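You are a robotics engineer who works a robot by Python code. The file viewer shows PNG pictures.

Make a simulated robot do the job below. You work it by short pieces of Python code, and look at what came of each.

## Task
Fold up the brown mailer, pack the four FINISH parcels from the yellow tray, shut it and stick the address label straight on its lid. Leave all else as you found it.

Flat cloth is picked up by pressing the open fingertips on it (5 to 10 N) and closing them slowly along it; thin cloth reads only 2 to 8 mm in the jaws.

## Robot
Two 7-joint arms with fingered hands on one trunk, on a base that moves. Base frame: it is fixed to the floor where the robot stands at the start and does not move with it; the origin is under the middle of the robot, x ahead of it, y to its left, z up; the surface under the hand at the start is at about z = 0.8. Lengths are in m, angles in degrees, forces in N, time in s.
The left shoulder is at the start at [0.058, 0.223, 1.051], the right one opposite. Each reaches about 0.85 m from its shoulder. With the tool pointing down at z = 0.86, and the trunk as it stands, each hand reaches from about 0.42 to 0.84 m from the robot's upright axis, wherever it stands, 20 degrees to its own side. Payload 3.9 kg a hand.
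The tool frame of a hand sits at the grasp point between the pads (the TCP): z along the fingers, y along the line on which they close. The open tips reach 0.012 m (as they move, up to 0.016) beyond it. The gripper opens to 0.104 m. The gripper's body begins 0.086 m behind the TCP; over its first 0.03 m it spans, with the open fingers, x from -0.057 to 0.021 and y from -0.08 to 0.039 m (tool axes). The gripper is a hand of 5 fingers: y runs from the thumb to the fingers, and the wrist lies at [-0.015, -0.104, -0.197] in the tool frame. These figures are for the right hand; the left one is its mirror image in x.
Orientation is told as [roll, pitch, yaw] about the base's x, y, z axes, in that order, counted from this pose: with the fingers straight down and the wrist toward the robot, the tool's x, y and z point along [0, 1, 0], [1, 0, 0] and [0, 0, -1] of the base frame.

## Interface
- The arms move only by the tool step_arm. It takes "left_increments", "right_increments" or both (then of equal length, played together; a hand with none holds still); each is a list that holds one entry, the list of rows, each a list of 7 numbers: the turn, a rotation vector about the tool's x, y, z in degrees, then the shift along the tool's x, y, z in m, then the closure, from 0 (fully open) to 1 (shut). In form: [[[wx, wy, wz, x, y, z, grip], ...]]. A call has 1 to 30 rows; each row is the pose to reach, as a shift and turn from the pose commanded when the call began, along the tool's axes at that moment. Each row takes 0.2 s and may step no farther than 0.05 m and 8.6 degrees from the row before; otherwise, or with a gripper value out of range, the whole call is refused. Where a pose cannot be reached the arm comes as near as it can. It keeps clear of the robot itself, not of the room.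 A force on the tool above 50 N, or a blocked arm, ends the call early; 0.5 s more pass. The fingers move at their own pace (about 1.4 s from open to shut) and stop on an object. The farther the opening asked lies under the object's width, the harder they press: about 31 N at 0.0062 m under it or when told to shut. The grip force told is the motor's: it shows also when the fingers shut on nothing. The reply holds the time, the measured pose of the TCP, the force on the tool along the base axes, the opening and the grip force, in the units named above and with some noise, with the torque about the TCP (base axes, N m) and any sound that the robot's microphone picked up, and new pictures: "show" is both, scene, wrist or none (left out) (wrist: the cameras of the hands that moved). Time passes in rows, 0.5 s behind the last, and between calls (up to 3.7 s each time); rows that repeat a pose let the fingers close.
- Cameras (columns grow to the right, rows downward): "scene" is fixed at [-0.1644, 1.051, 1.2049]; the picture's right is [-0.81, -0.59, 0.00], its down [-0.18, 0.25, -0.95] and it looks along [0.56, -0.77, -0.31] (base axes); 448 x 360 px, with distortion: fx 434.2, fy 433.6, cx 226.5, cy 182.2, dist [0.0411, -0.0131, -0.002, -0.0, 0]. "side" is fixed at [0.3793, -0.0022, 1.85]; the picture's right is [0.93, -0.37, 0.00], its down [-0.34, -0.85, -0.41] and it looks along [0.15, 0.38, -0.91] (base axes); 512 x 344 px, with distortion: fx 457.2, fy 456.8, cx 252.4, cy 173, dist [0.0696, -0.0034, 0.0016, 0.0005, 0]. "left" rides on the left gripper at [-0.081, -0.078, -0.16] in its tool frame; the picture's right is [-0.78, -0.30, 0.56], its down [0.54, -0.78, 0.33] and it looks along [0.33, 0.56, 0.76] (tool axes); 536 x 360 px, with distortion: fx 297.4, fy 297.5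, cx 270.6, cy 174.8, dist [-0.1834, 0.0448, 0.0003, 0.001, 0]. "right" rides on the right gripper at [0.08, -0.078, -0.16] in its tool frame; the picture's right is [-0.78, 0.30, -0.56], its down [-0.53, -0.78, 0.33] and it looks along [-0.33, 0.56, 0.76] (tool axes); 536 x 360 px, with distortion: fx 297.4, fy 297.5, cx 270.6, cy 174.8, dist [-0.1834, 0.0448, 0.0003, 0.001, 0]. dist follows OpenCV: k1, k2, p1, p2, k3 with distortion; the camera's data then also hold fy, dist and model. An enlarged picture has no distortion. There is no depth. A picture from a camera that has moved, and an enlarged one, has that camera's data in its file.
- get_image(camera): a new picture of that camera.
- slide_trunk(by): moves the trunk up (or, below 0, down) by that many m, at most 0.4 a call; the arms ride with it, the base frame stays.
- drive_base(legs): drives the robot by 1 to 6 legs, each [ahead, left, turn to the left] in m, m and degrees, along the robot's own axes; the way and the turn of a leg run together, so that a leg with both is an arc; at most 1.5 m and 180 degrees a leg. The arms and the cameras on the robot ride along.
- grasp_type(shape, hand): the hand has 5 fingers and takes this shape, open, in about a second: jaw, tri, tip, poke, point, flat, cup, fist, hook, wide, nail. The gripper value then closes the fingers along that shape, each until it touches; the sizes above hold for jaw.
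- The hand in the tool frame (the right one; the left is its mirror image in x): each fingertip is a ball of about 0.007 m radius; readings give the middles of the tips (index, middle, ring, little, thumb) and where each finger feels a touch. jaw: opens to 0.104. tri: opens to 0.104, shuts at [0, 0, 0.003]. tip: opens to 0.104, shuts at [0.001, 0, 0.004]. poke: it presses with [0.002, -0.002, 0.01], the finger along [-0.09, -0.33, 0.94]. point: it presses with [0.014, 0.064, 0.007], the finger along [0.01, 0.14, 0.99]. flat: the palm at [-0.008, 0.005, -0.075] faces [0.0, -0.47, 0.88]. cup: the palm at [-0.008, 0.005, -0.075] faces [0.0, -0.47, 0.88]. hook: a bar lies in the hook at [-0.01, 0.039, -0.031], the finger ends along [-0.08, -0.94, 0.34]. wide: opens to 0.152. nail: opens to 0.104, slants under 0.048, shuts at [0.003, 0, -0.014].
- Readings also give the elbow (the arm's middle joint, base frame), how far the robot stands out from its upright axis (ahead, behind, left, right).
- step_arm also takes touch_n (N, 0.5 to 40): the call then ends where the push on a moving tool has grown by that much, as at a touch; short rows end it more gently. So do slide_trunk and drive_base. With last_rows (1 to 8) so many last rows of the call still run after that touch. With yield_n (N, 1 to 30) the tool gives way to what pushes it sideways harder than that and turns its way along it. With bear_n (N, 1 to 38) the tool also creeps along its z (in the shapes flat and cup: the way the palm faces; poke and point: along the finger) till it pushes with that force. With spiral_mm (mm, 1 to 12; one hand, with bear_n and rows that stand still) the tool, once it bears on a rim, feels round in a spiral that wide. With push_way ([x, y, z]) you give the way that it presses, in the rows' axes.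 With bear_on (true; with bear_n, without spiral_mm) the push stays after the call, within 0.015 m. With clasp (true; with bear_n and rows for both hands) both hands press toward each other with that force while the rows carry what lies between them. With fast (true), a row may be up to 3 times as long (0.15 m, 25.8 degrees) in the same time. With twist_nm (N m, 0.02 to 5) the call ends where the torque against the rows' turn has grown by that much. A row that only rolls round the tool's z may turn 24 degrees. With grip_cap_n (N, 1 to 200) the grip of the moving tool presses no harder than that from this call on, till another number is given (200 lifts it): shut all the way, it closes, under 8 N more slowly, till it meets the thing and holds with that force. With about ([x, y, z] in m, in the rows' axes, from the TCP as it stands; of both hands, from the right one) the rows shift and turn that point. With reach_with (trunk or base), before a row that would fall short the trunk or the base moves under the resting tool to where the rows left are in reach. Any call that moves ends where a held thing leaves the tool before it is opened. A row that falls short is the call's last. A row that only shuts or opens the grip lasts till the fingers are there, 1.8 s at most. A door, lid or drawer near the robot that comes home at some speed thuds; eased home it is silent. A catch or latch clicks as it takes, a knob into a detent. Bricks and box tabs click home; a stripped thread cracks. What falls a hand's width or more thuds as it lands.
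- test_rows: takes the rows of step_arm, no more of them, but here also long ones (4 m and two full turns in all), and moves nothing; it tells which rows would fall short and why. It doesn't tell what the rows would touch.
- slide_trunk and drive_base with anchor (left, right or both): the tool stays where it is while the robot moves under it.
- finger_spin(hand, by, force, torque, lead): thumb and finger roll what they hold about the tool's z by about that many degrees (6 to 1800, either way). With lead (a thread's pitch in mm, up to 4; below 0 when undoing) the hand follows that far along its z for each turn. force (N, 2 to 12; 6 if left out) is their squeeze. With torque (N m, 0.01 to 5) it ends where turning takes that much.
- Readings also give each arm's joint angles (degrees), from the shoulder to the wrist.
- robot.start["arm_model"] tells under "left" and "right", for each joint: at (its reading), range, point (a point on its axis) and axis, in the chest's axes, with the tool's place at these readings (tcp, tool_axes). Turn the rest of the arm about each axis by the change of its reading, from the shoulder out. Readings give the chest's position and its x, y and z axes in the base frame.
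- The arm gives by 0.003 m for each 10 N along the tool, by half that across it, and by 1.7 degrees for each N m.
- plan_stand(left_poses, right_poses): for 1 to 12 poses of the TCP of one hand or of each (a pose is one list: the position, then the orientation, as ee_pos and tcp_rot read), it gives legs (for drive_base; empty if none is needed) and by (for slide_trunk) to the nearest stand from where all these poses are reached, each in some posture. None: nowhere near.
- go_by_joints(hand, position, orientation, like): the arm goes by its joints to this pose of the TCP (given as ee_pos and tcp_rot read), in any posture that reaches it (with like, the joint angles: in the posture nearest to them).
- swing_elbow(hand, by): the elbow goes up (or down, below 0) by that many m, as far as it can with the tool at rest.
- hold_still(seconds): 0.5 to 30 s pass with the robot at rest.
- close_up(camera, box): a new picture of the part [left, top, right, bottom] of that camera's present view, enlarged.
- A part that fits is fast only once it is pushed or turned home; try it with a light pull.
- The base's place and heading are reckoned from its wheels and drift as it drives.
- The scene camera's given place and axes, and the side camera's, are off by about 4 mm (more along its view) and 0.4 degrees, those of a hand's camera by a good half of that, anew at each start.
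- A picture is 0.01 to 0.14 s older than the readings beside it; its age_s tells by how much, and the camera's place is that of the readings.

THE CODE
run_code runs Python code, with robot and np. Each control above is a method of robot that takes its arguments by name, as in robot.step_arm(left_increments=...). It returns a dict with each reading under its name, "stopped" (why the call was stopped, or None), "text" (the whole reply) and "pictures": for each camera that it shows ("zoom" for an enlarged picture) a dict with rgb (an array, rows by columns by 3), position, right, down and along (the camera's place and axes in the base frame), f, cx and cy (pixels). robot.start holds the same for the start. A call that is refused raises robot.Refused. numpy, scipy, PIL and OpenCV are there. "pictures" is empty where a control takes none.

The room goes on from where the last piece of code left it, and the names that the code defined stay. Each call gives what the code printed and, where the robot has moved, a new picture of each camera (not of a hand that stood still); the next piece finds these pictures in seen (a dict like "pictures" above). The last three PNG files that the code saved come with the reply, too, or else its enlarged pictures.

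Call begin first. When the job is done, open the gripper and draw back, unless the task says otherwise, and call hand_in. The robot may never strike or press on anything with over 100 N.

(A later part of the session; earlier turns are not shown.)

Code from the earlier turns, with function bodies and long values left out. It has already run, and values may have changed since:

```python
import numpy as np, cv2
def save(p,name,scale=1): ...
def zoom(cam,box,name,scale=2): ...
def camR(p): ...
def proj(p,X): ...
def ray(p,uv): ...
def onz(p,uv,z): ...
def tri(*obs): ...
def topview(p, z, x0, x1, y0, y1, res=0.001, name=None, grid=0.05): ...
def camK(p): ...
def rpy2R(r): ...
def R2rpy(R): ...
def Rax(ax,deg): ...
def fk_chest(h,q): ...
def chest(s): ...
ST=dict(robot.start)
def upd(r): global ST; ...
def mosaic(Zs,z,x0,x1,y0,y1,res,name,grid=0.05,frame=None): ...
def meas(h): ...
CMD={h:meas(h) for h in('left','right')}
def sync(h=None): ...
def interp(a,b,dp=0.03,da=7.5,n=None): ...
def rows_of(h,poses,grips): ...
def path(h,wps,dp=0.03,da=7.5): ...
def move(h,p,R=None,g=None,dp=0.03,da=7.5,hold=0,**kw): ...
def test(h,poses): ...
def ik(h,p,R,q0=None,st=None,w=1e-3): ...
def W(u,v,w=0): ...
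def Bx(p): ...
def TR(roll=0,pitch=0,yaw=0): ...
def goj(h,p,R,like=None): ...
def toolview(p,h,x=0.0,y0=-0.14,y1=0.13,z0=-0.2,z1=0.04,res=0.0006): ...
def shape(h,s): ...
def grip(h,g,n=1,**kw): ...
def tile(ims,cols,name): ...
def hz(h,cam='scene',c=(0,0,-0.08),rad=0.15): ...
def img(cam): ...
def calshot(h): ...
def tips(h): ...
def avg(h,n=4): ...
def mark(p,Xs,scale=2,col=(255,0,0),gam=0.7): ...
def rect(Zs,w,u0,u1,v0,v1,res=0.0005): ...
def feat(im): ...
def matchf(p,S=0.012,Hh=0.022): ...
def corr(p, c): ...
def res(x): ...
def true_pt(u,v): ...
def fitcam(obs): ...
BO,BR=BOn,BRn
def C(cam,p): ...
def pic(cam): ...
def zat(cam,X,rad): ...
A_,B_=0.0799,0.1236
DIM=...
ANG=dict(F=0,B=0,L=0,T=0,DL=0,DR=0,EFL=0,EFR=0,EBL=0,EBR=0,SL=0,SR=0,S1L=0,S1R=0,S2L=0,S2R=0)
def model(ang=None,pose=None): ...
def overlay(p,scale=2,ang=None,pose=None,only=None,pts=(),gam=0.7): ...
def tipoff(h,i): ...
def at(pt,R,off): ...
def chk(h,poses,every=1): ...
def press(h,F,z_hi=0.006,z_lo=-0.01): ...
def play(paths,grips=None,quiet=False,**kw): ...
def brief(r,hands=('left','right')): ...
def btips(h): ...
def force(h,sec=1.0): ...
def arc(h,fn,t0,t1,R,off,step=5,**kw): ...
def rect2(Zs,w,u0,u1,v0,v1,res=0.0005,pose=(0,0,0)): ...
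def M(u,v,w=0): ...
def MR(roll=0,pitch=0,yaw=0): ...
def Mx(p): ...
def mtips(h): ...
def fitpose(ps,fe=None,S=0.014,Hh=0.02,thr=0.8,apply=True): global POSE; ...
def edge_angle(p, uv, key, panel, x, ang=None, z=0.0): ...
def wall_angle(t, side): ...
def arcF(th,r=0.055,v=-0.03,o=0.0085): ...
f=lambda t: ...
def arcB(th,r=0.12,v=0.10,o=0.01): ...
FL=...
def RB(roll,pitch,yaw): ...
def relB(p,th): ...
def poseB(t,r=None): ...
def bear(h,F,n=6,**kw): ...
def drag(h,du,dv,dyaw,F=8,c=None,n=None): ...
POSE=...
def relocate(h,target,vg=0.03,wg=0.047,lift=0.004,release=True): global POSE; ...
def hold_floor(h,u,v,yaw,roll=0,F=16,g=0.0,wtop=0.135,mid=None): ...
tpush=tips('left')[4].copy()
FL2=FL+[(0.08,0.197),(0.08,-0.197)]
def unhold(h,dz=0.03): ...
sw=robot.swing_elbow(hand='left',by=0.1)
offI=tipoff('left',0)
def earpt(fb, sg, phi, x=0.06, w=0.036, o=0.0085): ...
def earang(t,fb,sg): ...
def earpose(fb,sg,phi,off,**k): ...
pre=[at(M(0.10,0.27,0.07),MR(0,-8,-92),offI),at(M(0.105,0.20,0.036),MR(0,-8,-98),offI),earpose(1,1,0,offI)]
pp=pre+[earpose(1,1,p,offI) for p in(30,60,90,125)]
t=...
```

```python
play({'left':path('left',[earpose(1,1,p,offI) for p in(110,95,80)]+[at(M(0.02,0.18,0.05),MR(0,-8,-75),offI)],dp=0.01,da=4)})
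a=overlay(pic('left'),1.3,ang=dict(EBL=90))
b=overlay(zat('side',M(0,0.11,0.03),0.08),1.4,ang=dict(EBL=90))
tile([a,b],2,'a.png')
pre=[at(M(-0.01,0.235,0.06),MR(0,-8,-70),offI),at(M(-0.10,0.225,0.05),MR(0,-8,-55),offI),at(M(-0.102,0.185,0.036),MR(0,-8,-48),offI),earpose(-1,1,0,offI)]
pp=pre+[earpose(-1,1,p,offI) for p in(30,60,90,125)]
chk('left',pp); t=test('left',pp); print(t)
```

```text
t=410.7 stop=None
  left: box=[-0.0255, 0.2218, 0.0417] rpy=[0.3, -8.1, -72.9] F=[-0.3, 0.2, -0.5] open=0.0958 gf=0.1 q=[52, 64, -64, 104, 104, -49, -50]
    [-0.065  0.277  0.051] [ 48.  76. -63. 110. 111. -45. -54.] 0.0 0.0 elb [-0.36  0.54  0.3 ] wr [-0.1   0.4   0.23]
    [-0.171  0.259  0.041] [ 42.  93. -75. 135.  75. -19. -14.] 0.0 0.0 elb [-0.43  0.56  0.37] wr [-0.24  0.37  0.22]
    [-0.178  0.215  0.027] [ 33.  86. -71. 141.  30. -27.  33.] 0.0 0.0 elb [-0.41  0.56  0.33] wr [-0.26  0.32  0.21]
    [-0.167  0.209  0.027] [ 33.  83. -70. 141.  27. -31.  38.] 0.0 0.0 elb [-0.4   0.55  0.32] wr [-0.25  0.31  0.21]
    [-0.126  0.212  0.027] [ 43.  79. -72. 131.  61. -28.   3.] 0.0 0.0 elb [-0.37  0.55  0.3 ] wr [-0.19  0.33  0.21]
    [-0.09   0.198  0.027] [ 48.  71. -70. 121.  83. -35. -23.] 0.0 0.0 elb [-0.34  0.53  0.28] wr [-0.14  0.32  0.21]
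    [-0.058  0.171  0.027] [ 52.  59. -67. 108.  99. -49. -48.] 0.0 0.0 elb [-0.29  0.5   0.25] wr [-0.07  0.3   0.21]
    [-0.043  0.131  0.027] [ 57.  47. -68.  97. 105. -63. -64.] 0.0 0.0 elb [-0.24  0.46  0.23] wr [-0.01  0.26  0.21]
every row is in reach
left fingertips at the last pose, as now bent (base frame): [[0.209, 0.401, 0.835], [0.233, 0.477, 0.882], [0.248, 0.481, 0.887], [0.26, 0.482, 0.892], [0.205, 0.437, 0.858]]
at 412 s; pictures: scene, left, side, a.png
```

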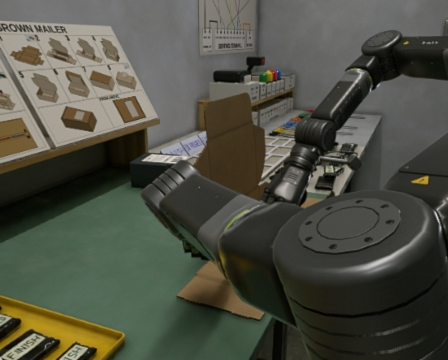

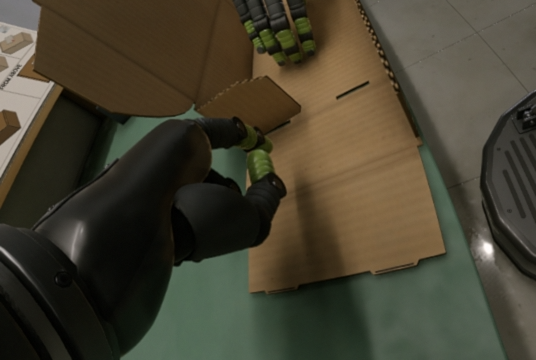

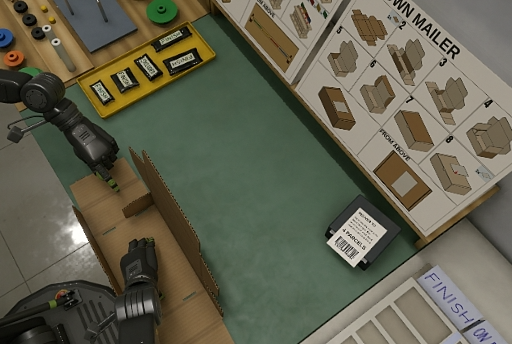

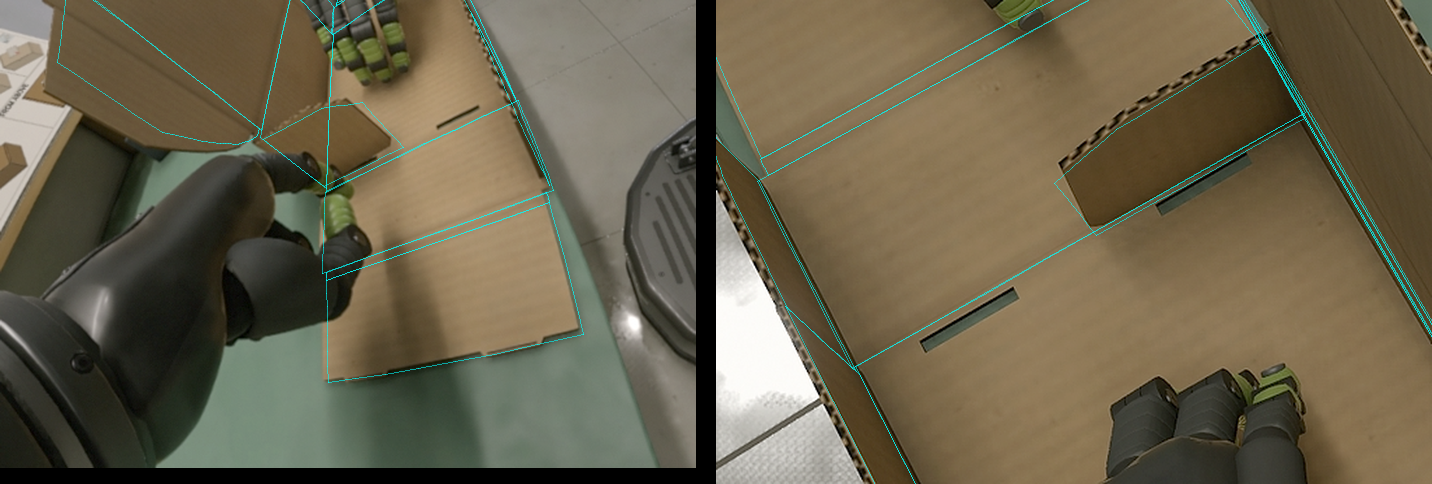

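```python
ANG['EBL']=90
def earpose(fb,sg,phi,off,**k):
    yaw=np.interp(phi,[0,60,90,125],[-98,-85,-65,-50]) if fb>0 else np.interp(phi,[0,60,90,125],[-58,-68,-82,-98])
    return at(earpt(fb,sg,phi,**k),MR(0,-8,sg*yaw),off)
def fold_ear(h,fb,sg,off,target=123.5):
    r=play({h:path(h,[earpose(fb,sg,p,off) for p in np.arange(5,119,5.6)],dp=0.008,da=4)},touch_n=6,quiet=True)
    cmd=117
    for k in range(3):
        F=force(h,0.5); t=mtips(h)[0]; th=earang(t,fb,sg); print(cmd,r['stopped'],t,np.round(th,3),F.round(1),ST.get(h+'_touch'))
        if r['stopped'] or th[0]>target-1.2: break
        cmd+=min(8,target-th[0]); r=play({h:path(h,[earpose(fb,sg,cmd,off)],dp=0.004,da=4)},touch_n=6,quiet=True)
    if not r['stopped']:
        play({h:path(h,[earpose(fb,sg,p,off) for p in(110,95,80)]+[at(M(fb*0.015,sg*0.19,0.05),MR(0,-8,-sg*78),off)],dp=0.01,da=4)})
pre=[at(M(-0.01,0.235,0.06),MR(0,-8,-70),offI),at(M(-0.10,0.225,0.05),MR(0,-8,-62),offI),at(M(-0.102,0.185,0.036),MR(0,-8,-58),offI),earpose(-1,1,0,offI)]
play({'left':path('left',pre[:2],dp=0.015)}); sync('left')
r=play({'left':path('left',pre[2:],dp=0.008)},touch_n=4); print(mtips('left')[0])
if not r['stopped']: fold_ear('left',-1,1,offI)
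a=overlay(pic('left'),1.3,ang=dict(EFL=90))
b=overlay(zat('side',M(0,0.11,0.03),0.08),1.4,ang=dict(EFL=90))
tile([a,b],2,'a.png')
```

```text
t=417.1 stop=None
  left: box=[-0.1621, 0.2609, 0.0415] rpy=[0.3, -8.1, -60.0] F=[-0.2, -0.5, 0.0] open=0.0958 gf=0.1 q=[37, 91, -67, 131, 94, -23, -36]
t=419.9 stop=None
  left: box=[-0.154, 0.2163, 0.0278] rpy=[-0.2, -7.8, -56.2] F=[0.3, -0.1, -0.2] open=0.0958 gf=0.0 q=[36, 82, -67, 134, 63, -27, -3]
[-0.0889  0.1825  0.0364]
117 None [-0.0218  0.1011  0.0347] [1.16526e+02 6.10000e-02] [ 0.7  0.8 -0.3] [[-0.0189, 0.069, 0.0052], None, None, None, None]
123.97439199448651 None [-0.0237  0.0955  0.0354] [1.22004e+02 6.20000e-02] [0.5 0.2 0.2] [[-0.0189, 0.0676, 0.0049], None, None, None, None]
125.47012066549257 None [-0.0248  0.0931  0.0338] [1.24457e+02 6.20000e-02] [ 0.7  0.7 -0.2] [[-0.0195, 0.0687, 0.0051], None, None, None, None]
t=432.9 stop=None
  left: box=[-0.0596, 0.2324, 0.0397] rpy=[-0.2, -8.1, -75.8] F=[-0.3, -0.6, -0.1] open=0.0962 gf=0.0 q=[49, 68, -62, 108, 106, -50, -54]
at 433 s; pictures: scene, left, side, a.png
```

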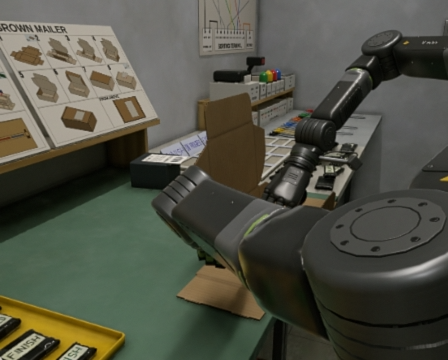

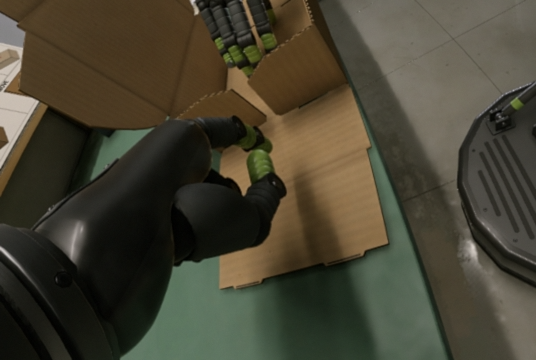

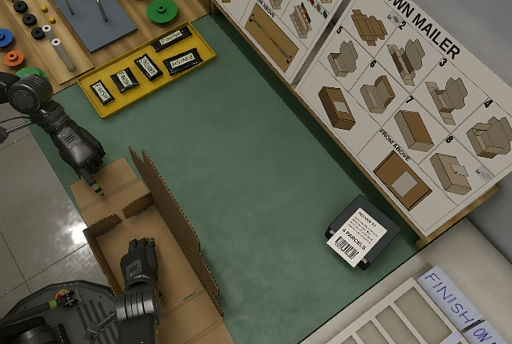

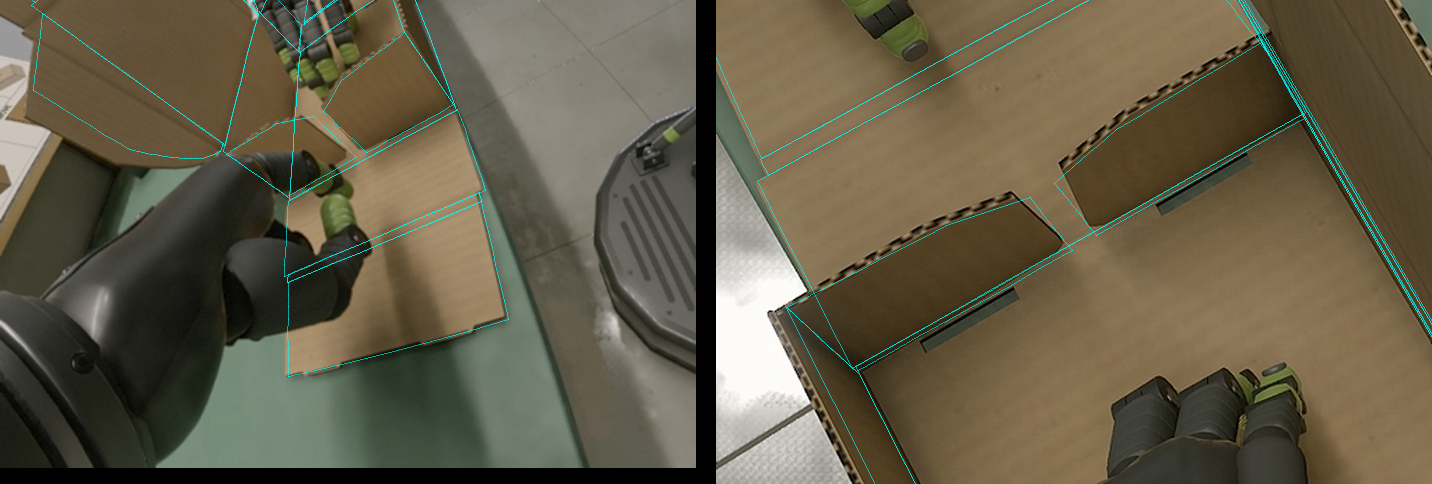

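```python
ANG['EFL']=90
move('left',M(-0.02,0.26,0.14),MR(0,0,-85),quiet=True); shape('left','jaw')
unhold('right'); move('right',CMD['right'][0]+[0,0,0.10],quiet=True)
move('right',M(-0.02,-0.30,0.14),MR(0,0,75)); shape('right','point')
FS=[(0.042,0.117),(-0.042,0.117),(0.042,-0.117),(-0.042,-0.117),(0.073,0.2745),(-0.073,0.2745),(0.073,-0.2745),(-0.073,-0.2745)]
fitpose([zat('side',W(0.0,0.0,0.0),0.25),pic('right')],fe=FS,S=0.012)
hold_floor('left',-0.008,0.022,-88,roll=12,F=18)
offIR=tipoff('right',0); print(offIR)
fitpose([zat('side',W(0.0,0.0,0.0),0.25),pic('right')],fe=FS,S=0.012)
pre=[at(M(0.10,-0.27,0.07),MR(0,-8,92),offIR),at(M(0.105,-0.20,0.036),MR(0,-8,98),offIR),earpose(1,-1,0,offIR)]
pp=pre+[earpose(1,-1,p,offIR) for p in(30,60,90,125)]
chk('right',pp); t=test('right',pp); print(t)
overlay(pic('right'),2).save('a.png')
```

```text
!off right 0.0087 1.0
t=443.7 stop=None
  right: box=[-0.0454, -0.3207, 0.1386] rpy=[-0.2, 0.0, 77.0] F=[-0.7, 0.1, -0.6] open=0.0994 gf=0.1 q=[101, 77, -107, 101, 124, -61, -64]
pose [-0.0371 -0.0211  2.2414] n 7 err mm [0.4, 0.1, 0.4, 0.5, 1.2, 1.9, 2.8]
  # ['left_mean force: [-1.74, 3.52, 15.35]', 'left_touch: [[-0.0083, 0.0599, 0.0072], [0.007, 0.0609, 0.0119], -, -, [-0.0007, -0.0601, 0.0065]]']
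t=454.0 stop=None
  left: box=[-0.0446, 0.0005, 0.011] rpy=[12.6, -1.4, -86.0] F=[-1.3, 3.9, 16.8] open=0.1008 gf=0.0 q=[57, 32, -78, 106, 59, -51, -19]
[[-0.0101 -0.0376  0.0092]
 [ 0.0076 -0.0356  0.0107]
 [ 0.0204 -0.036   0.0183]
 [ 0.0335 -0.0324  0.0403]
 [-0.0081  0.0816  0.0086]]
[0.0135 0.0574 0.0022]
pose [-0.0371 -0.0215  2.3312] n 6 err mm [0.7, 0.3, 0.2, 1.3, 6.9, 2.0]
    [ 0.092 -0.343  0.064] [  81.   39.  -97.   30.  141.  -89. -110.] 0.0 0.0 elb [-0.17 -0.41  0.32] wr [ 0.12 -0.47  0.24]
    [ 0.099 -0.271  0.03 ] [  78.   31.  -97.   29.  141.  -86. -111.] 0.0 0.0 elb [-0.15 -0.37  0.3 ] wr [ 0.14 -0.4   0.21]
    [ 0.082 -0.252  0.03 ] [  79.   37.  -98.   44.  140.  -79. -105.] 0.0 0.0 elb [-0.17 -0.4   0.31] wr [ 0.12 -0.38  0.21]
    [ 0.045 -0.252  0.03 ] [ 79.  49. -99.  65. 138. -66. -96.] 0.0 0.0 elb [-0.21 -0.45  0.32] wr [ 0.07 -0.38  0.21]
    [ 0.012 -0.236  0.03 ] [  80.   56. -101.   81.  136.  -54.  -86.] 0.0 0.0 elb [-0.24 -0.48  0.33] wr [ 0.02 -0.37  0.21]
    [-0.022 -0.208  0.03 ] [  86.   63. -112.  103.  120.  -27.  -55.] 0.0 0.0 elb [-0.27 -0.5   0.35] wr [-0.06 -0.33  0.21]
    [-0.032 -0.167  0.03 ] [ 72.  64. -97. 114.  66. -26.   5.] 0.0 0.0 elb [-0.28 -0.5   0.31] wr [-0.1  -0.28  0.21]
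every row is in reach
right fingertips at the last pose, as now bent (base frame): [[0.292, 0.227, 0.834], [0.275, 0.153, 0.884], [0.287, 0.142, 0.889], [0.297, 0.135, 0.893], [0.272, 0.203, 0.859]]
at 454 s; pictures: scene, right, left, side, a.png
```

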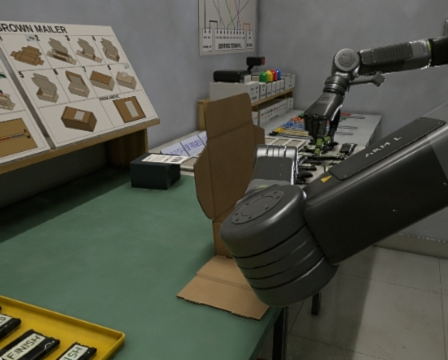

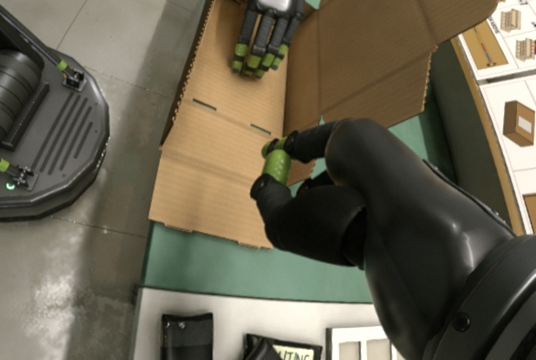

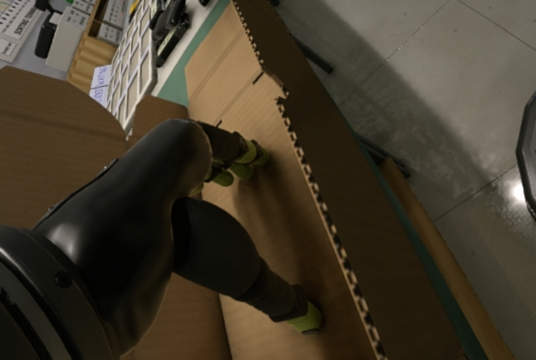

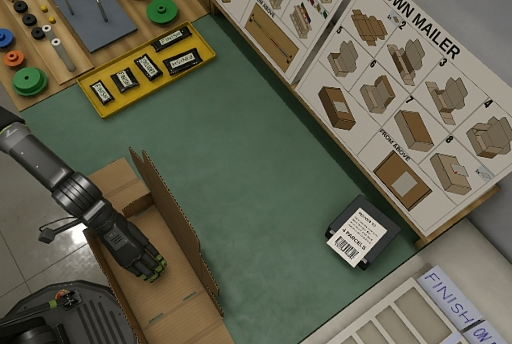

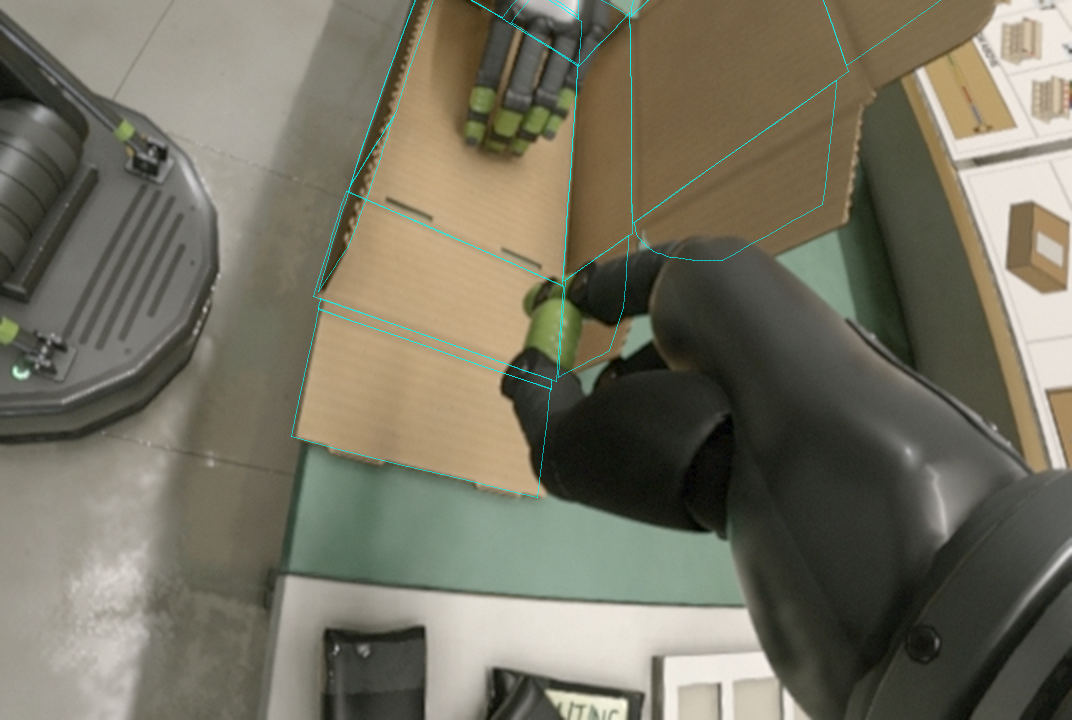

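```python
ANG.update(B=88,L=-2,F=89)
play({'right':path('right',pre[:1])}); sync('right'); offIR=tipoff('right',0); print(offIR)
pre=[at(M(0.105,-0.20,0.036),MR(0,-8,98),offIR),earpose(1,-1,-3,offIR)]
r=play({'right':path('right',pre,dp=0.01)},touch_n=4); print(mtips('right')[0])
if not r['stopped']:
    fold_ear('right',1,-1,offIR)
    a=overlay(pic('right'),1.3,ang=dict(EBR=90))
    pre=[at(M(-0.01,-0.235,0.06),MR(0,-8,70),offIR),at(M(-0.10,-0.225,0.05),MR(0,-8,62),offIR),at(M(-0.102,-0.185,0.036),MR(0,-8,58),offIR),earpose(-1,-1,0,offIR)]
    t=test('right',pre+[earpose(-1,-1,p,offIR) for p in(30,60,90,125)]); print(t)
    if 'short' not in t:
        play({'right':path('right',pre[:2],dp=0.015)}); sync('right')
        r=play({'right':path('right',pre[2:],dp=0.008)},touch_n=4); print(mtips('right')[0])
        if not r['stopped']: fold_ear('right',-1,-1,offIR)
    b=overlay(pic('right'),1.3,ang=dict(EBR=90,EFR=90))
    c=overlay(zat('side',M(0,-0.11,0.03),0.08),1.4,ang=dict(EBR=90,EFR=90))
    tile([a,b,c],2,'a.png')
```

```text
t=455.8 stop=None
  right: box=[0.0915, -0.3424, 0.0625] rpy=[-0.1, -8.2, 94.4] F=[0.1, 0.2, 0.4] open=0.0003 gf=0.0 q=[81, 39, -97, 30, 142, -89, -110]
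[0.0135 0.0574 0.0022]
t=460.6 stop=None
  right: box=[0.0856, -0.252, 0.0288] rpy=[-0.2, -7.8, 100.1] F=[-0.0, 0.4, 0.1] open=0.0003 gf=0.1 q=[77, 37, -95, 43, 137, -79, -105]
[ 0.0921 -0.1805  0.0344]
117 None [ 0.0255 -0.0958  0.0397] [1.22681e+02 6.00000e-02] [-0.2 -0.3  0.1] [[0.0102, 0.0707, 0.0039], None, None, None, None]
t=472.3 stop=None
  right: box=[-0.009, -0.2688, 0.0447] rpy=[-0.3, -8.0, 80.4] F=[0.0, -0.6, 1.0] open=0.0961 gf=0.0 q=[80, 65, -101, 89, 134, -50, -81]
every row is in reach
right fingertips at the last pose, as now bent (base frame): [[0.238, 0.222, 0.838], [0.284, 0.156, 0.885], [0.301, 0.157, 0.891], [0.312, 0.16, 0.895], [0.245, 0.187, 0.861]]
t=475.5 stop=None
  right: box=[-0.1402, -0.3078, 0.0421] rpy=[-0.3, -8.0, 64.4] F=[-0.3, 0.2, -0.1] open=0.0961 gf=0.0 q=[74, 92, -102, 118, 123, -33, -70]
t=478.4 stop=None
  right: box=[-0.1344, -0.2606, 0.0321] rpy=[0.3, -8.3, 60.4] F=[0.4, -0.3, 0.5] open=0.0961 gf=0.1 q=[71, 87, -102, 123, 106, -24, -48]
[-0.086  -0.1745  0.0416]
117 None [-0.0223 -0.0967  0.0411] [1.20369e+02 6.20000e-02] [ 0.1 -1.4  0.4] [[0.0189, 0.0686, 0.0058], None, None, None, None]
120.13104023481796 None [-0.0244 -0.0918  0.0421] [1.25239e+02 6.30000e-02] [ 0.4 -1.1  0. ] [[0.0182, 0.0689, 0.0041], None, None, None, None]
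t=489.6 stop=None
  right: box=[-0.0398, -0.2717, 0.0441] rpy=[0.1, -8.1, 79.9] F=[0.5, -0.5, 0.1] open=0.0962 gf=0.0 q=[76, 70, -96, 96, 130, -49, -78]
at 490 s; pictures: scene, right, left, side, a.png
```

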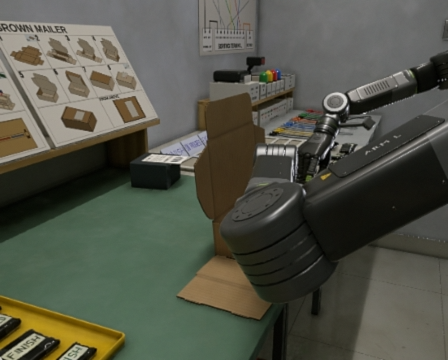

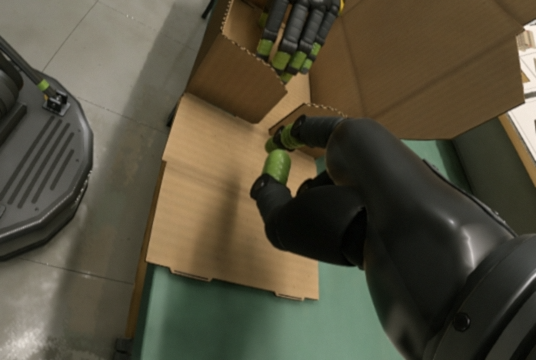

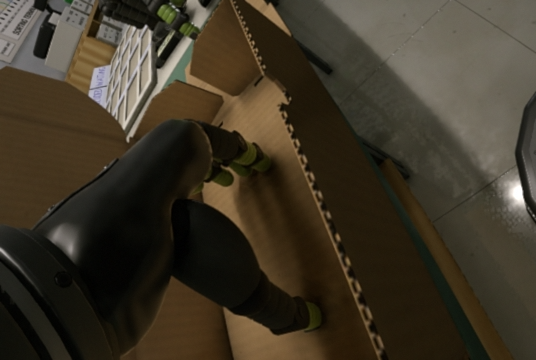

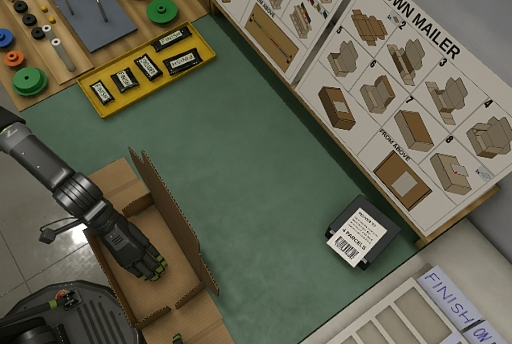

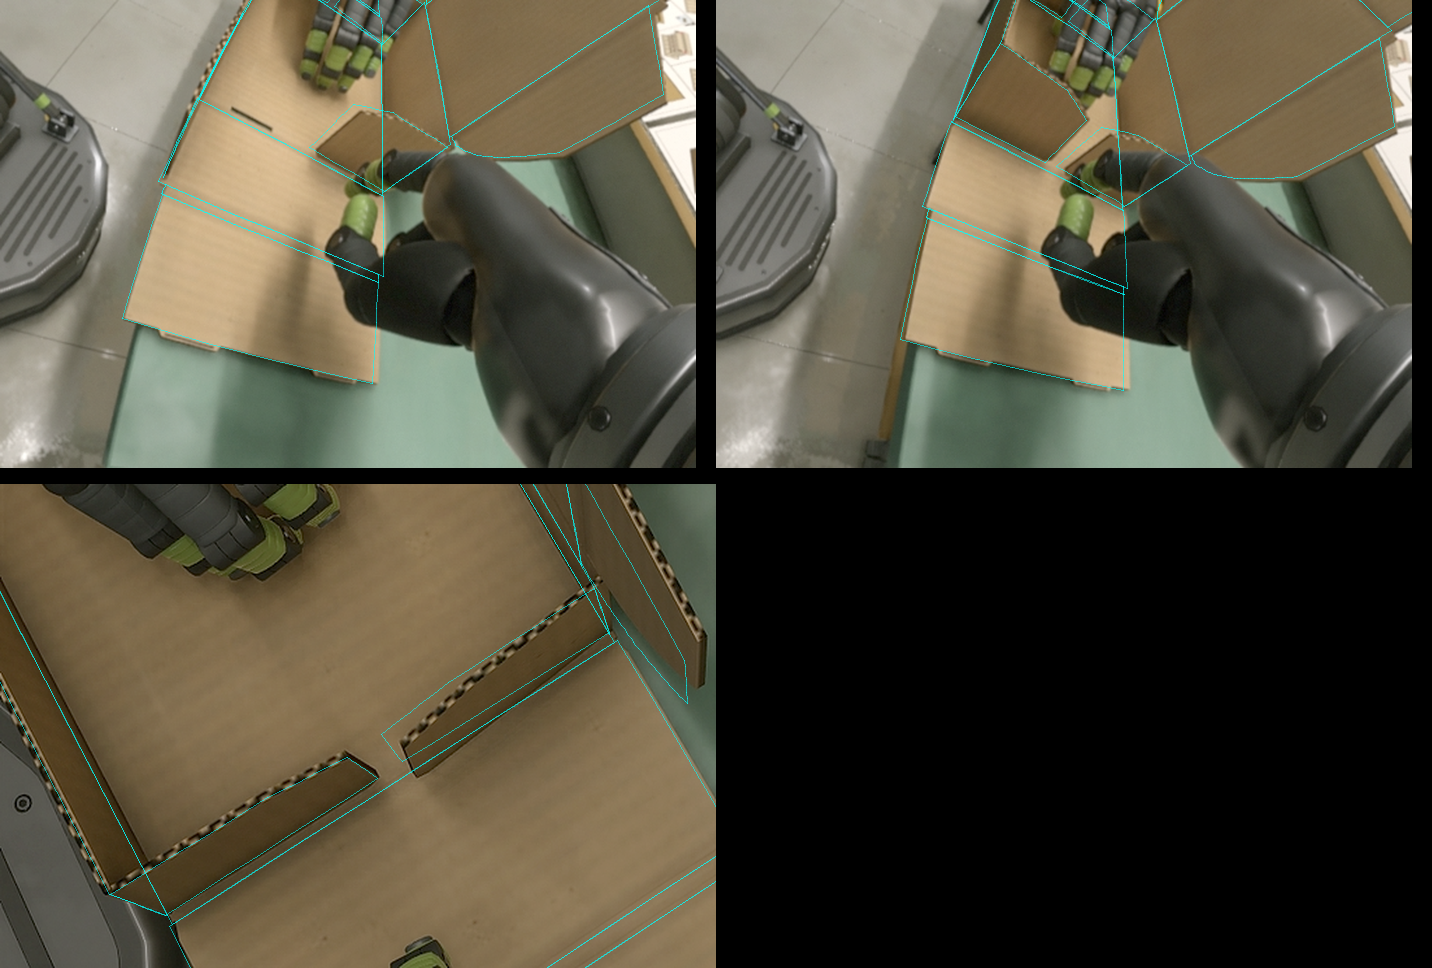

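```python
ANG.update(EBR=86,EFR=91,B=87,L=-2)
sync('right'); offIR=np.array([0.0135,0.063,0.0])
play({'right':path('right',[earpose(1,-1,p,offIR) for p in(75,90,105,115,122)],dp=0.008,da=4)},touch_n=5,quiet=True)
cmd=122
for k in range(3):
    force('right',0.5); th=earang(mtips('right')[0],1,-1); print(cmd,th)
    if th[0]>126.5: break
    cmd+=min(6,127.5-th[0]); play({'right':path('right',[earpose(1,-1,cmd,offIR)],dp=0.004)},touch_n=5,quiet=True)
play({'right':path('right',[earpose(1,-1,p,offIR) for p in(110,95,80)]+[at(M(0.015,-0.19,0.05),MR(0,-8,78),offIR),at(M(-0.03,-0.24,0.10),MR(0,-8,60),offIR)],dp=0.012,da=4)})
c=overlay(zat('side',M(0,-0.11,0.03),0.08),1.4,ang=dict(EBR=90,EFR=90))
p=pic('right'); b=overlay(p,1.3,ang=dict(EBR=90))
tile([c,b],2,'a.png')
mosaic([p],0.0,-0.16,0.05,-0.34,-0.08,0.0004,'b.png',grid=0.02,frame=(M(0,0,0),BR@Rax([0,0,1],POSE[2])))
```

```text
122 (np.float64(123.00661604818524), np.float64(0.062315407404589754))
126.49338395181476 (np.float64(125.90060968769795), np.float64(0.0633060028749249))
128.09277426411683 (np.float64(129.4182999469528), np.float64(0.06335692543045314))
t=505.5 stop=None
  right: box=[-0.074, -0.3218, 0.0937] rpy=[0.1, -8.0, 62.9] F=[-0.3, 0.2, -0.1] open=0.0 gf=0.0 q=[82, 87, -98, 109, 124, -43, -62]
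at 506 s; pictures: scene, right, side, a.png, b.png
```

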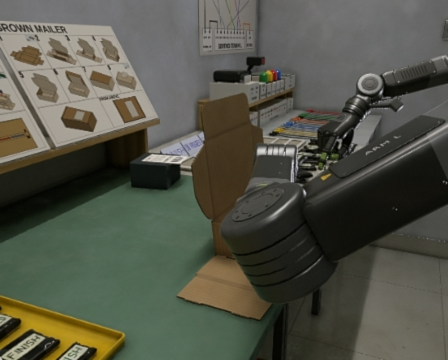

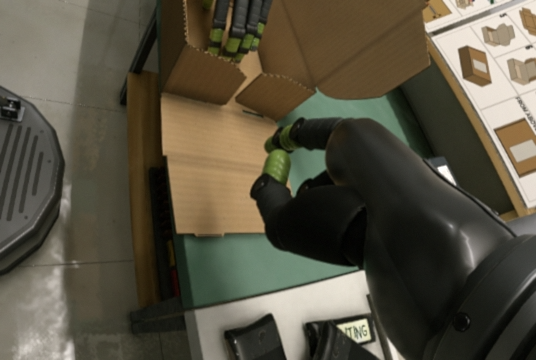

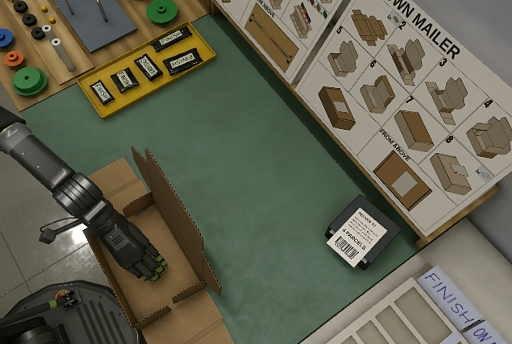

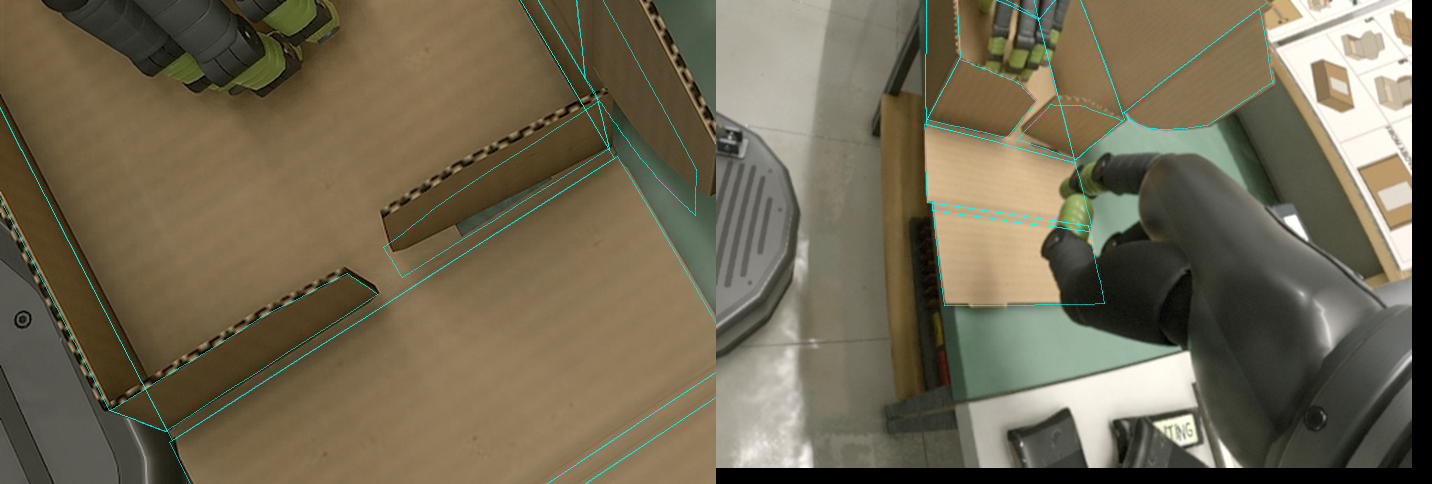

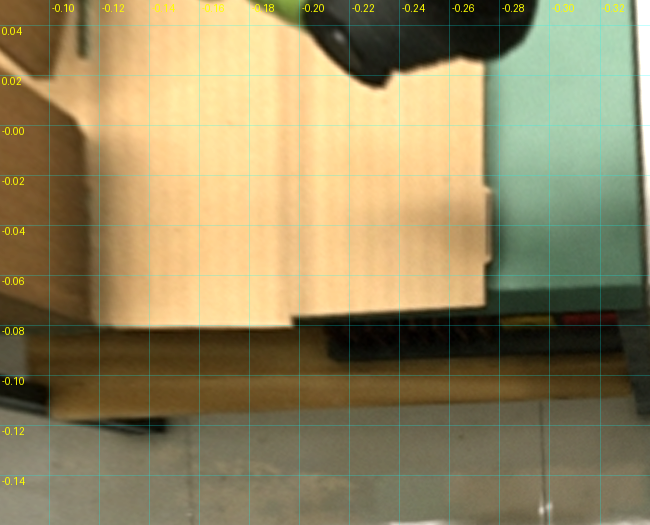

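```python
z1=zat('side',M(0.04,-0.11,0.04),0.05); z2=zat('scene',M(0.06,0.1,0.16),0.17); z3=zat('right',M(0.04,-0.11,0.04),0.06)
overlay(z1,2,ang=dict(B=85,EBR=97)).save('a.png'); overlay(z2,2,ang=dict(B=85,EBR=97,L=-2)).save('b.png'); overlay(z3,2,ang=dict(B=85,EBR=97)).save('c.png')
```

```text
at 508 s; pictures: a.png, b.png, c.png
```

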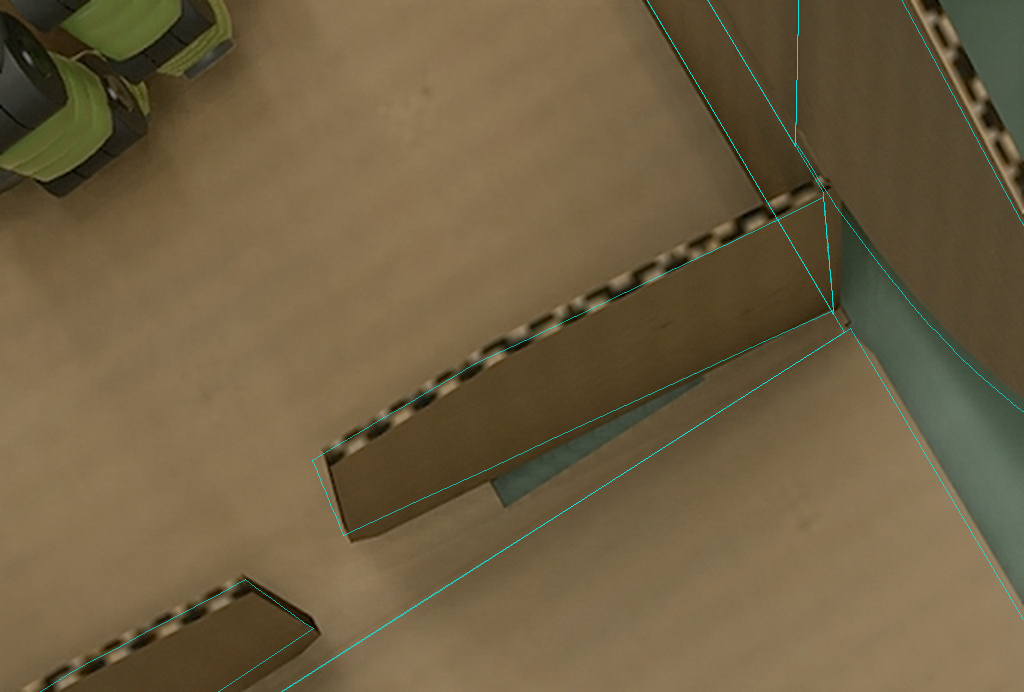

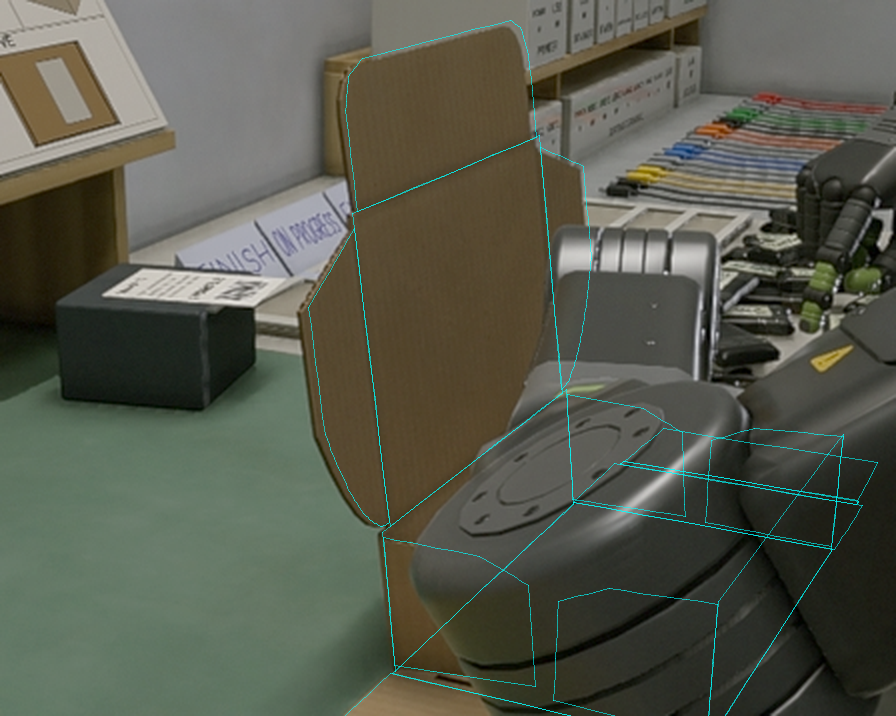

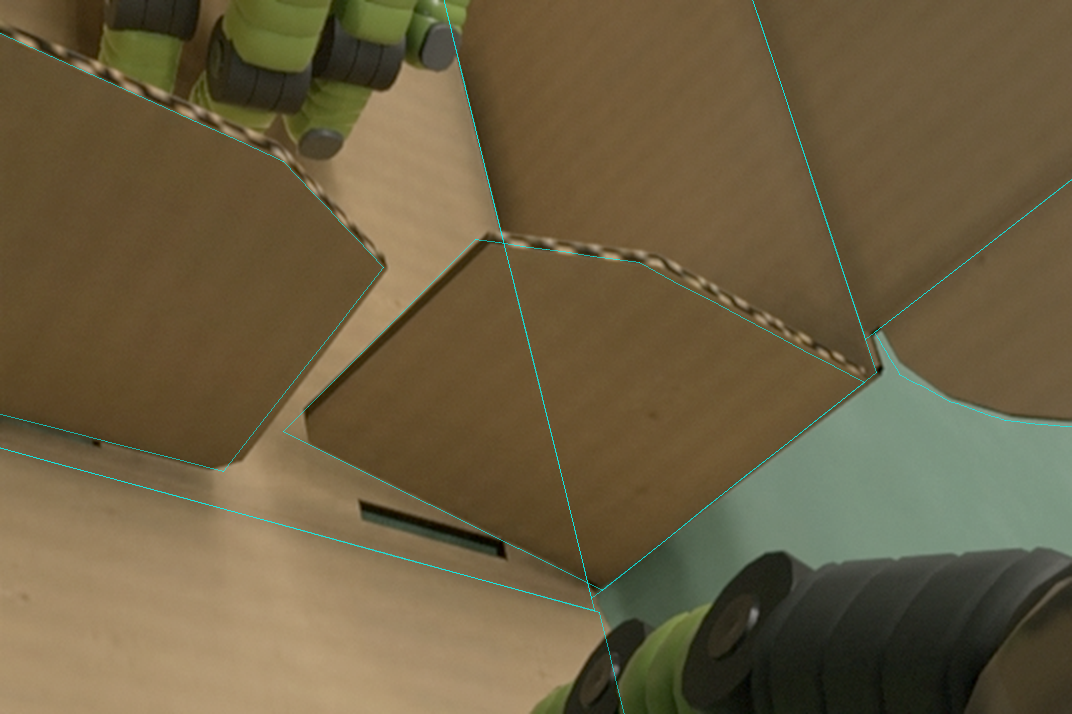

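```python
ANG.update(B=85,EBR=96,L=-2)
sync('right'); Rk=MR(0,22,55)
pp=[at(M(0.0,-0.16,0.11),Rk,offIR),at(M(0.022,-0.095,0.10),Rk,offIR),at(M(0.022,-0.095,0.06),Rk,offIR),at(M(0.022,-0.122,0.06),Rk,offIR)]
t=test('right',pp); print(t)
if 'short' not in t:
    play({'right':path('right',pp[:2],dp=0.02)}); sync('right')
    r=play({'right':path('right',pp[2:],dp=0.005)},touch_n=3); print(mtips('right')[0],force('right'))
    a=overlay(zat('right',M(0.04,-0.11,0.04),0.07),1.3,ang=dict(EBR=80))
    play({'right':path('right',[pp[2],pp[1],pp[0]],dp=0.01)})
    b=overlay(zat('side',M(0.04,-0.11,0.04),0.07),1.3,ang=dict(EBR=90)); c=overlay(zat('right',M(0.04,-0.11,0.04),0.07),1.3,ang=dict(EBR=90))
    tile([a,b,c],2,'a.png')
```

```text
every row is in reach
right fingertips at the last pose, as now bent (base frame): [[0.292, 0.195, 0.859], [0.295, 0.147, 0.938], [0.309, 0.139, 0.944], [0.32, 0.136, 0.948], [0.28, 0.18, 0.896]]
t=512.6 stop=None
  right: box=[-0.0304, -0.1735, 0.1218] rpy=[0.1, 22.2, 56.9] F=[-0.6, -0.0, 0.4] open=0.0 gf=0.0 q=[97, 49, -101, 108, 90, -67, 3]
t=515.9 stop=None
  right: box=[-0.0309, -0.199, 0.084] rpy=[0.2, 22.1, 57.5] F=[0.6, -0.5, 0.2] open=0.0 gf=0.1 q=[92, 52, -103, 107, 87, -63, -2]
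[ 0.0204 -0.1213  0.0604] [0.03792089 0.12594446 0.24      ]
t=520.6 stop=None
  right: box=[-0.0524, -0.2376, 0.1338] rpy=[0.0, 22.0, 57.7] F=[0.1, -0.2, -0.3] open=0.0 gf=0.0 q=[99, 60, -101, 113, 92, -69, -6]
at 521 s; pictures: scene, right, side, a.png
```

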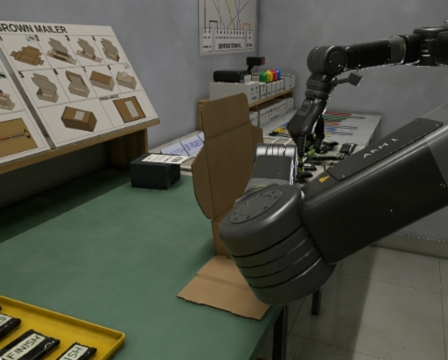

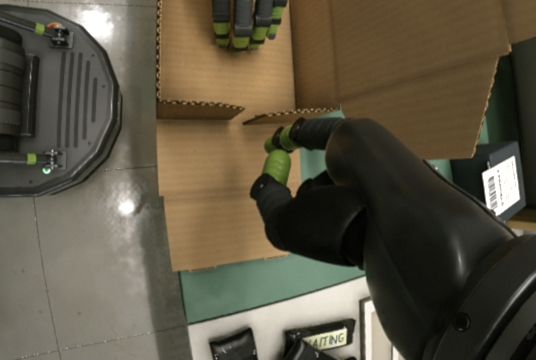

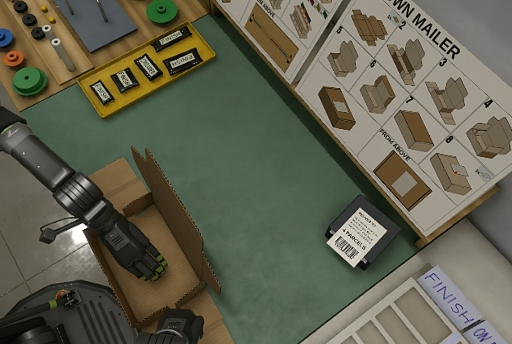

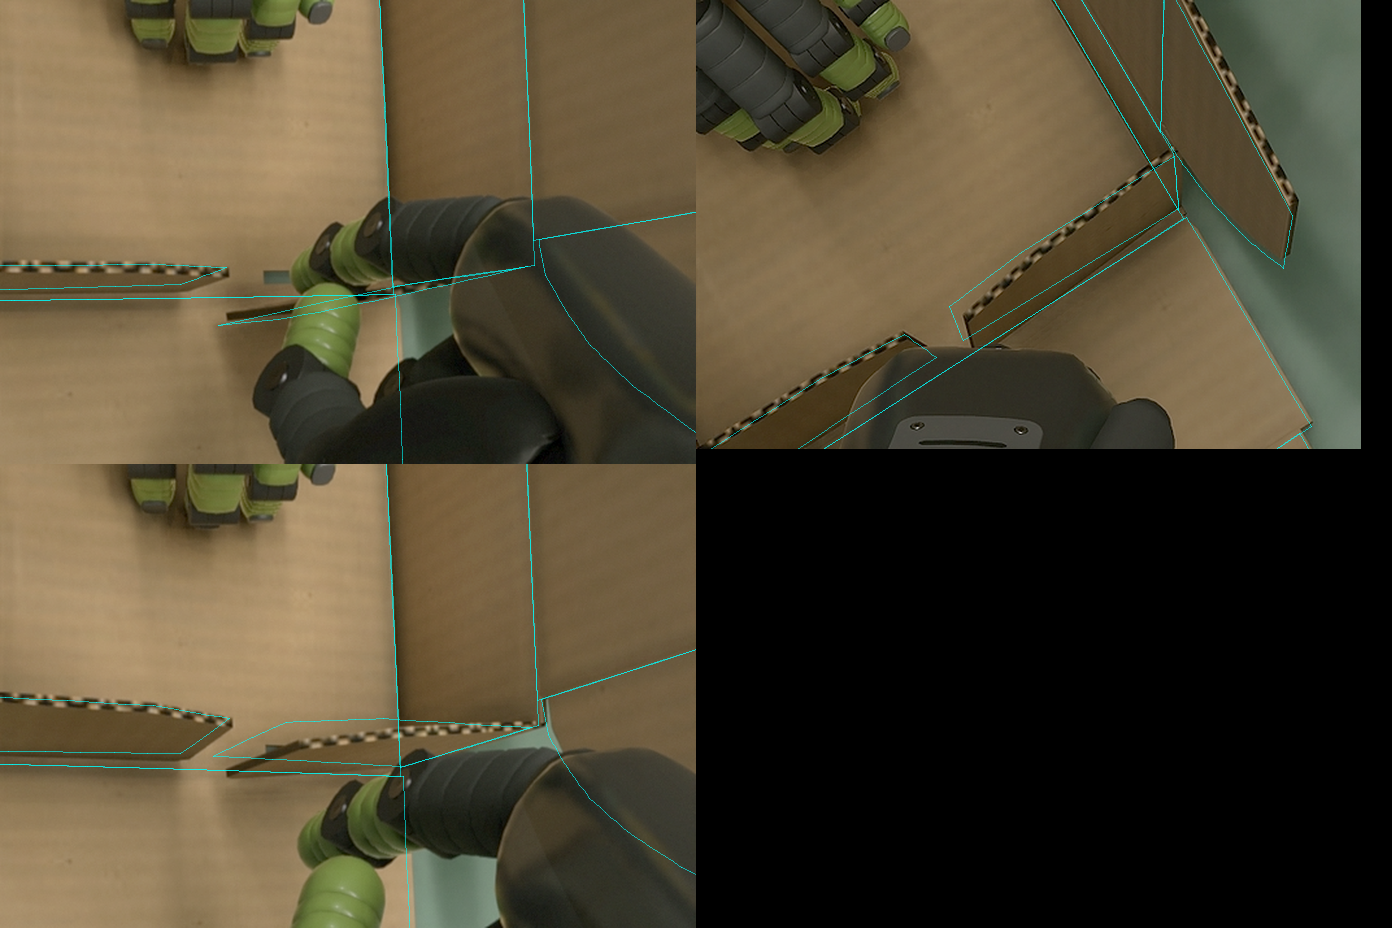

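```python
ANG['EBR']=85
move('right',M(-0.10,-0.30,0.16),MR(0,0,45),quiet=True)
shape('right','flat'); upd(robot.hold_still(seconds=2)); sync('right'); print(ST['right_fingertips'])
offM=tipoff('right',1)
Rr=MR(0,-18,36)
wp=[at(M(-0.125,-0.19,0.08),MR(0,-15,40),offM),at(M(-0.11,-0.185,0.02),Rr,offM),at(M(-0.108,-0.185,-0.022),Rr,offM)]
pp=path('right',wp); chk('right',wp); t=test('right',pp); print(t)
print([Mx(wp[-1][0]+Rr@np.array(x)).round(3).tolist() for x in ST['right_fingertips']])
if 'short' not in t:
    play({'right':pp}); sync('right'); print(mtips('right'))
    r=play({'right':path('right',[at(M(-0.078,-0.185,-0.022),Rr,offM)],dp=0.002)},touch_n=2); print(mtips('right'),force('right'),ST.get('right_touch'))
    overlay(pic('right'),2,pts=list(tips('right'))).save('a.png')
```

```text
[[0.0116, 0.0956, -0.0255], [-0.0099, 0.1059, -0.0199], [-0.0325, 0.0972, -0.0243], [-0.0541, 0.0745, -0.0365], [0.0407, 0.0569, -0.0467]]
    [-0.233 -0.275  0.033] [  61.  106. -115.  138.  103.    4.  -53.] 0.0 0.0 elb [-0.5  -0.54  0.4 ] wr [-0.33 -0.39  0.2 ]
    [-0.22  -0.262 -0.032] [  55.   91. -121.  129.  102.   23.  -52.] 0.0 0.0 elb [-0.43 -0.55  0.35] wr [-0.34 -0.37  0.12]
    [-0.218 -0.262 -0.074] [  52.   83. -123.  122.   98.   29.  -48.] 0.0 0.0 elb [-0.4  -0.54  0.33] wr [-0.33 -0.37  0.08]
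every row is in reach
right fingertips at the last pose, as now bent (base frame): [[0.153, 0.118, 0.781], [0.176, 0.111, 0.779], [0.186, 0.088, 0.78], [0.185, 0.055, 0.785], [0.102, 0.107, 0.79]]
[[-0.13, -0.174, -0.02], [-0.108, -0.185, -0.022], [-0.103, -0.209, -0.021], [-0.11, -0.241, -0.016], [-0.182, -0.176, -0.012]]
t=532.9 stop=None
  right: box=[-0.2159, -0.2616, -0.0726] rpy=[0.1, -17.9, 38.0] F=[-0.0, 0.6, -0.1] open=0.0961 gf=0.1 q=[19, 84, -88, 121, 97, 25, -48]
[[-0.1276 -0.1748 -0.0189]
 [-0.1057 -0.1855 -0.0211]
 [-0.1004 -0.2095 -0.0197]
 [-0.1083 -0.2418 -0.0151]
 [-0.1798 -0.1764 -0.0106]]
  # ['right_touch: [-, -, [-0.037, 0.1034, -0.0224], -, -]']
t=536.8 stop=stopped in row 15 (right hand): the force on the tool changed by as mu
  right: box=[-0.1907, -0.2626, -0.0738] rpy=[-0.0, -18.2, 38.5] F=[-1.7, -0.4, -0.2] open=0.0961 gf=0.0 q=[22, 82, -86, 119, 98, 21, -47]
[[-0.1032 -0.1764 -0.0197]
 [-0.0812 -0.187  -0.0218]
 [-0.0766 -0.2101 -0.0215]
 [-0.0834 -0.2433 -0.0159]
 [-0.1554 -0.1785 -0.0117]] [-1.59838839 -0.52235482 -0.12      ] [None, None, [-0.037, 0.1061, -0.0235], None, None]
at 538 s; pictures: scene, right, side, a.png
```

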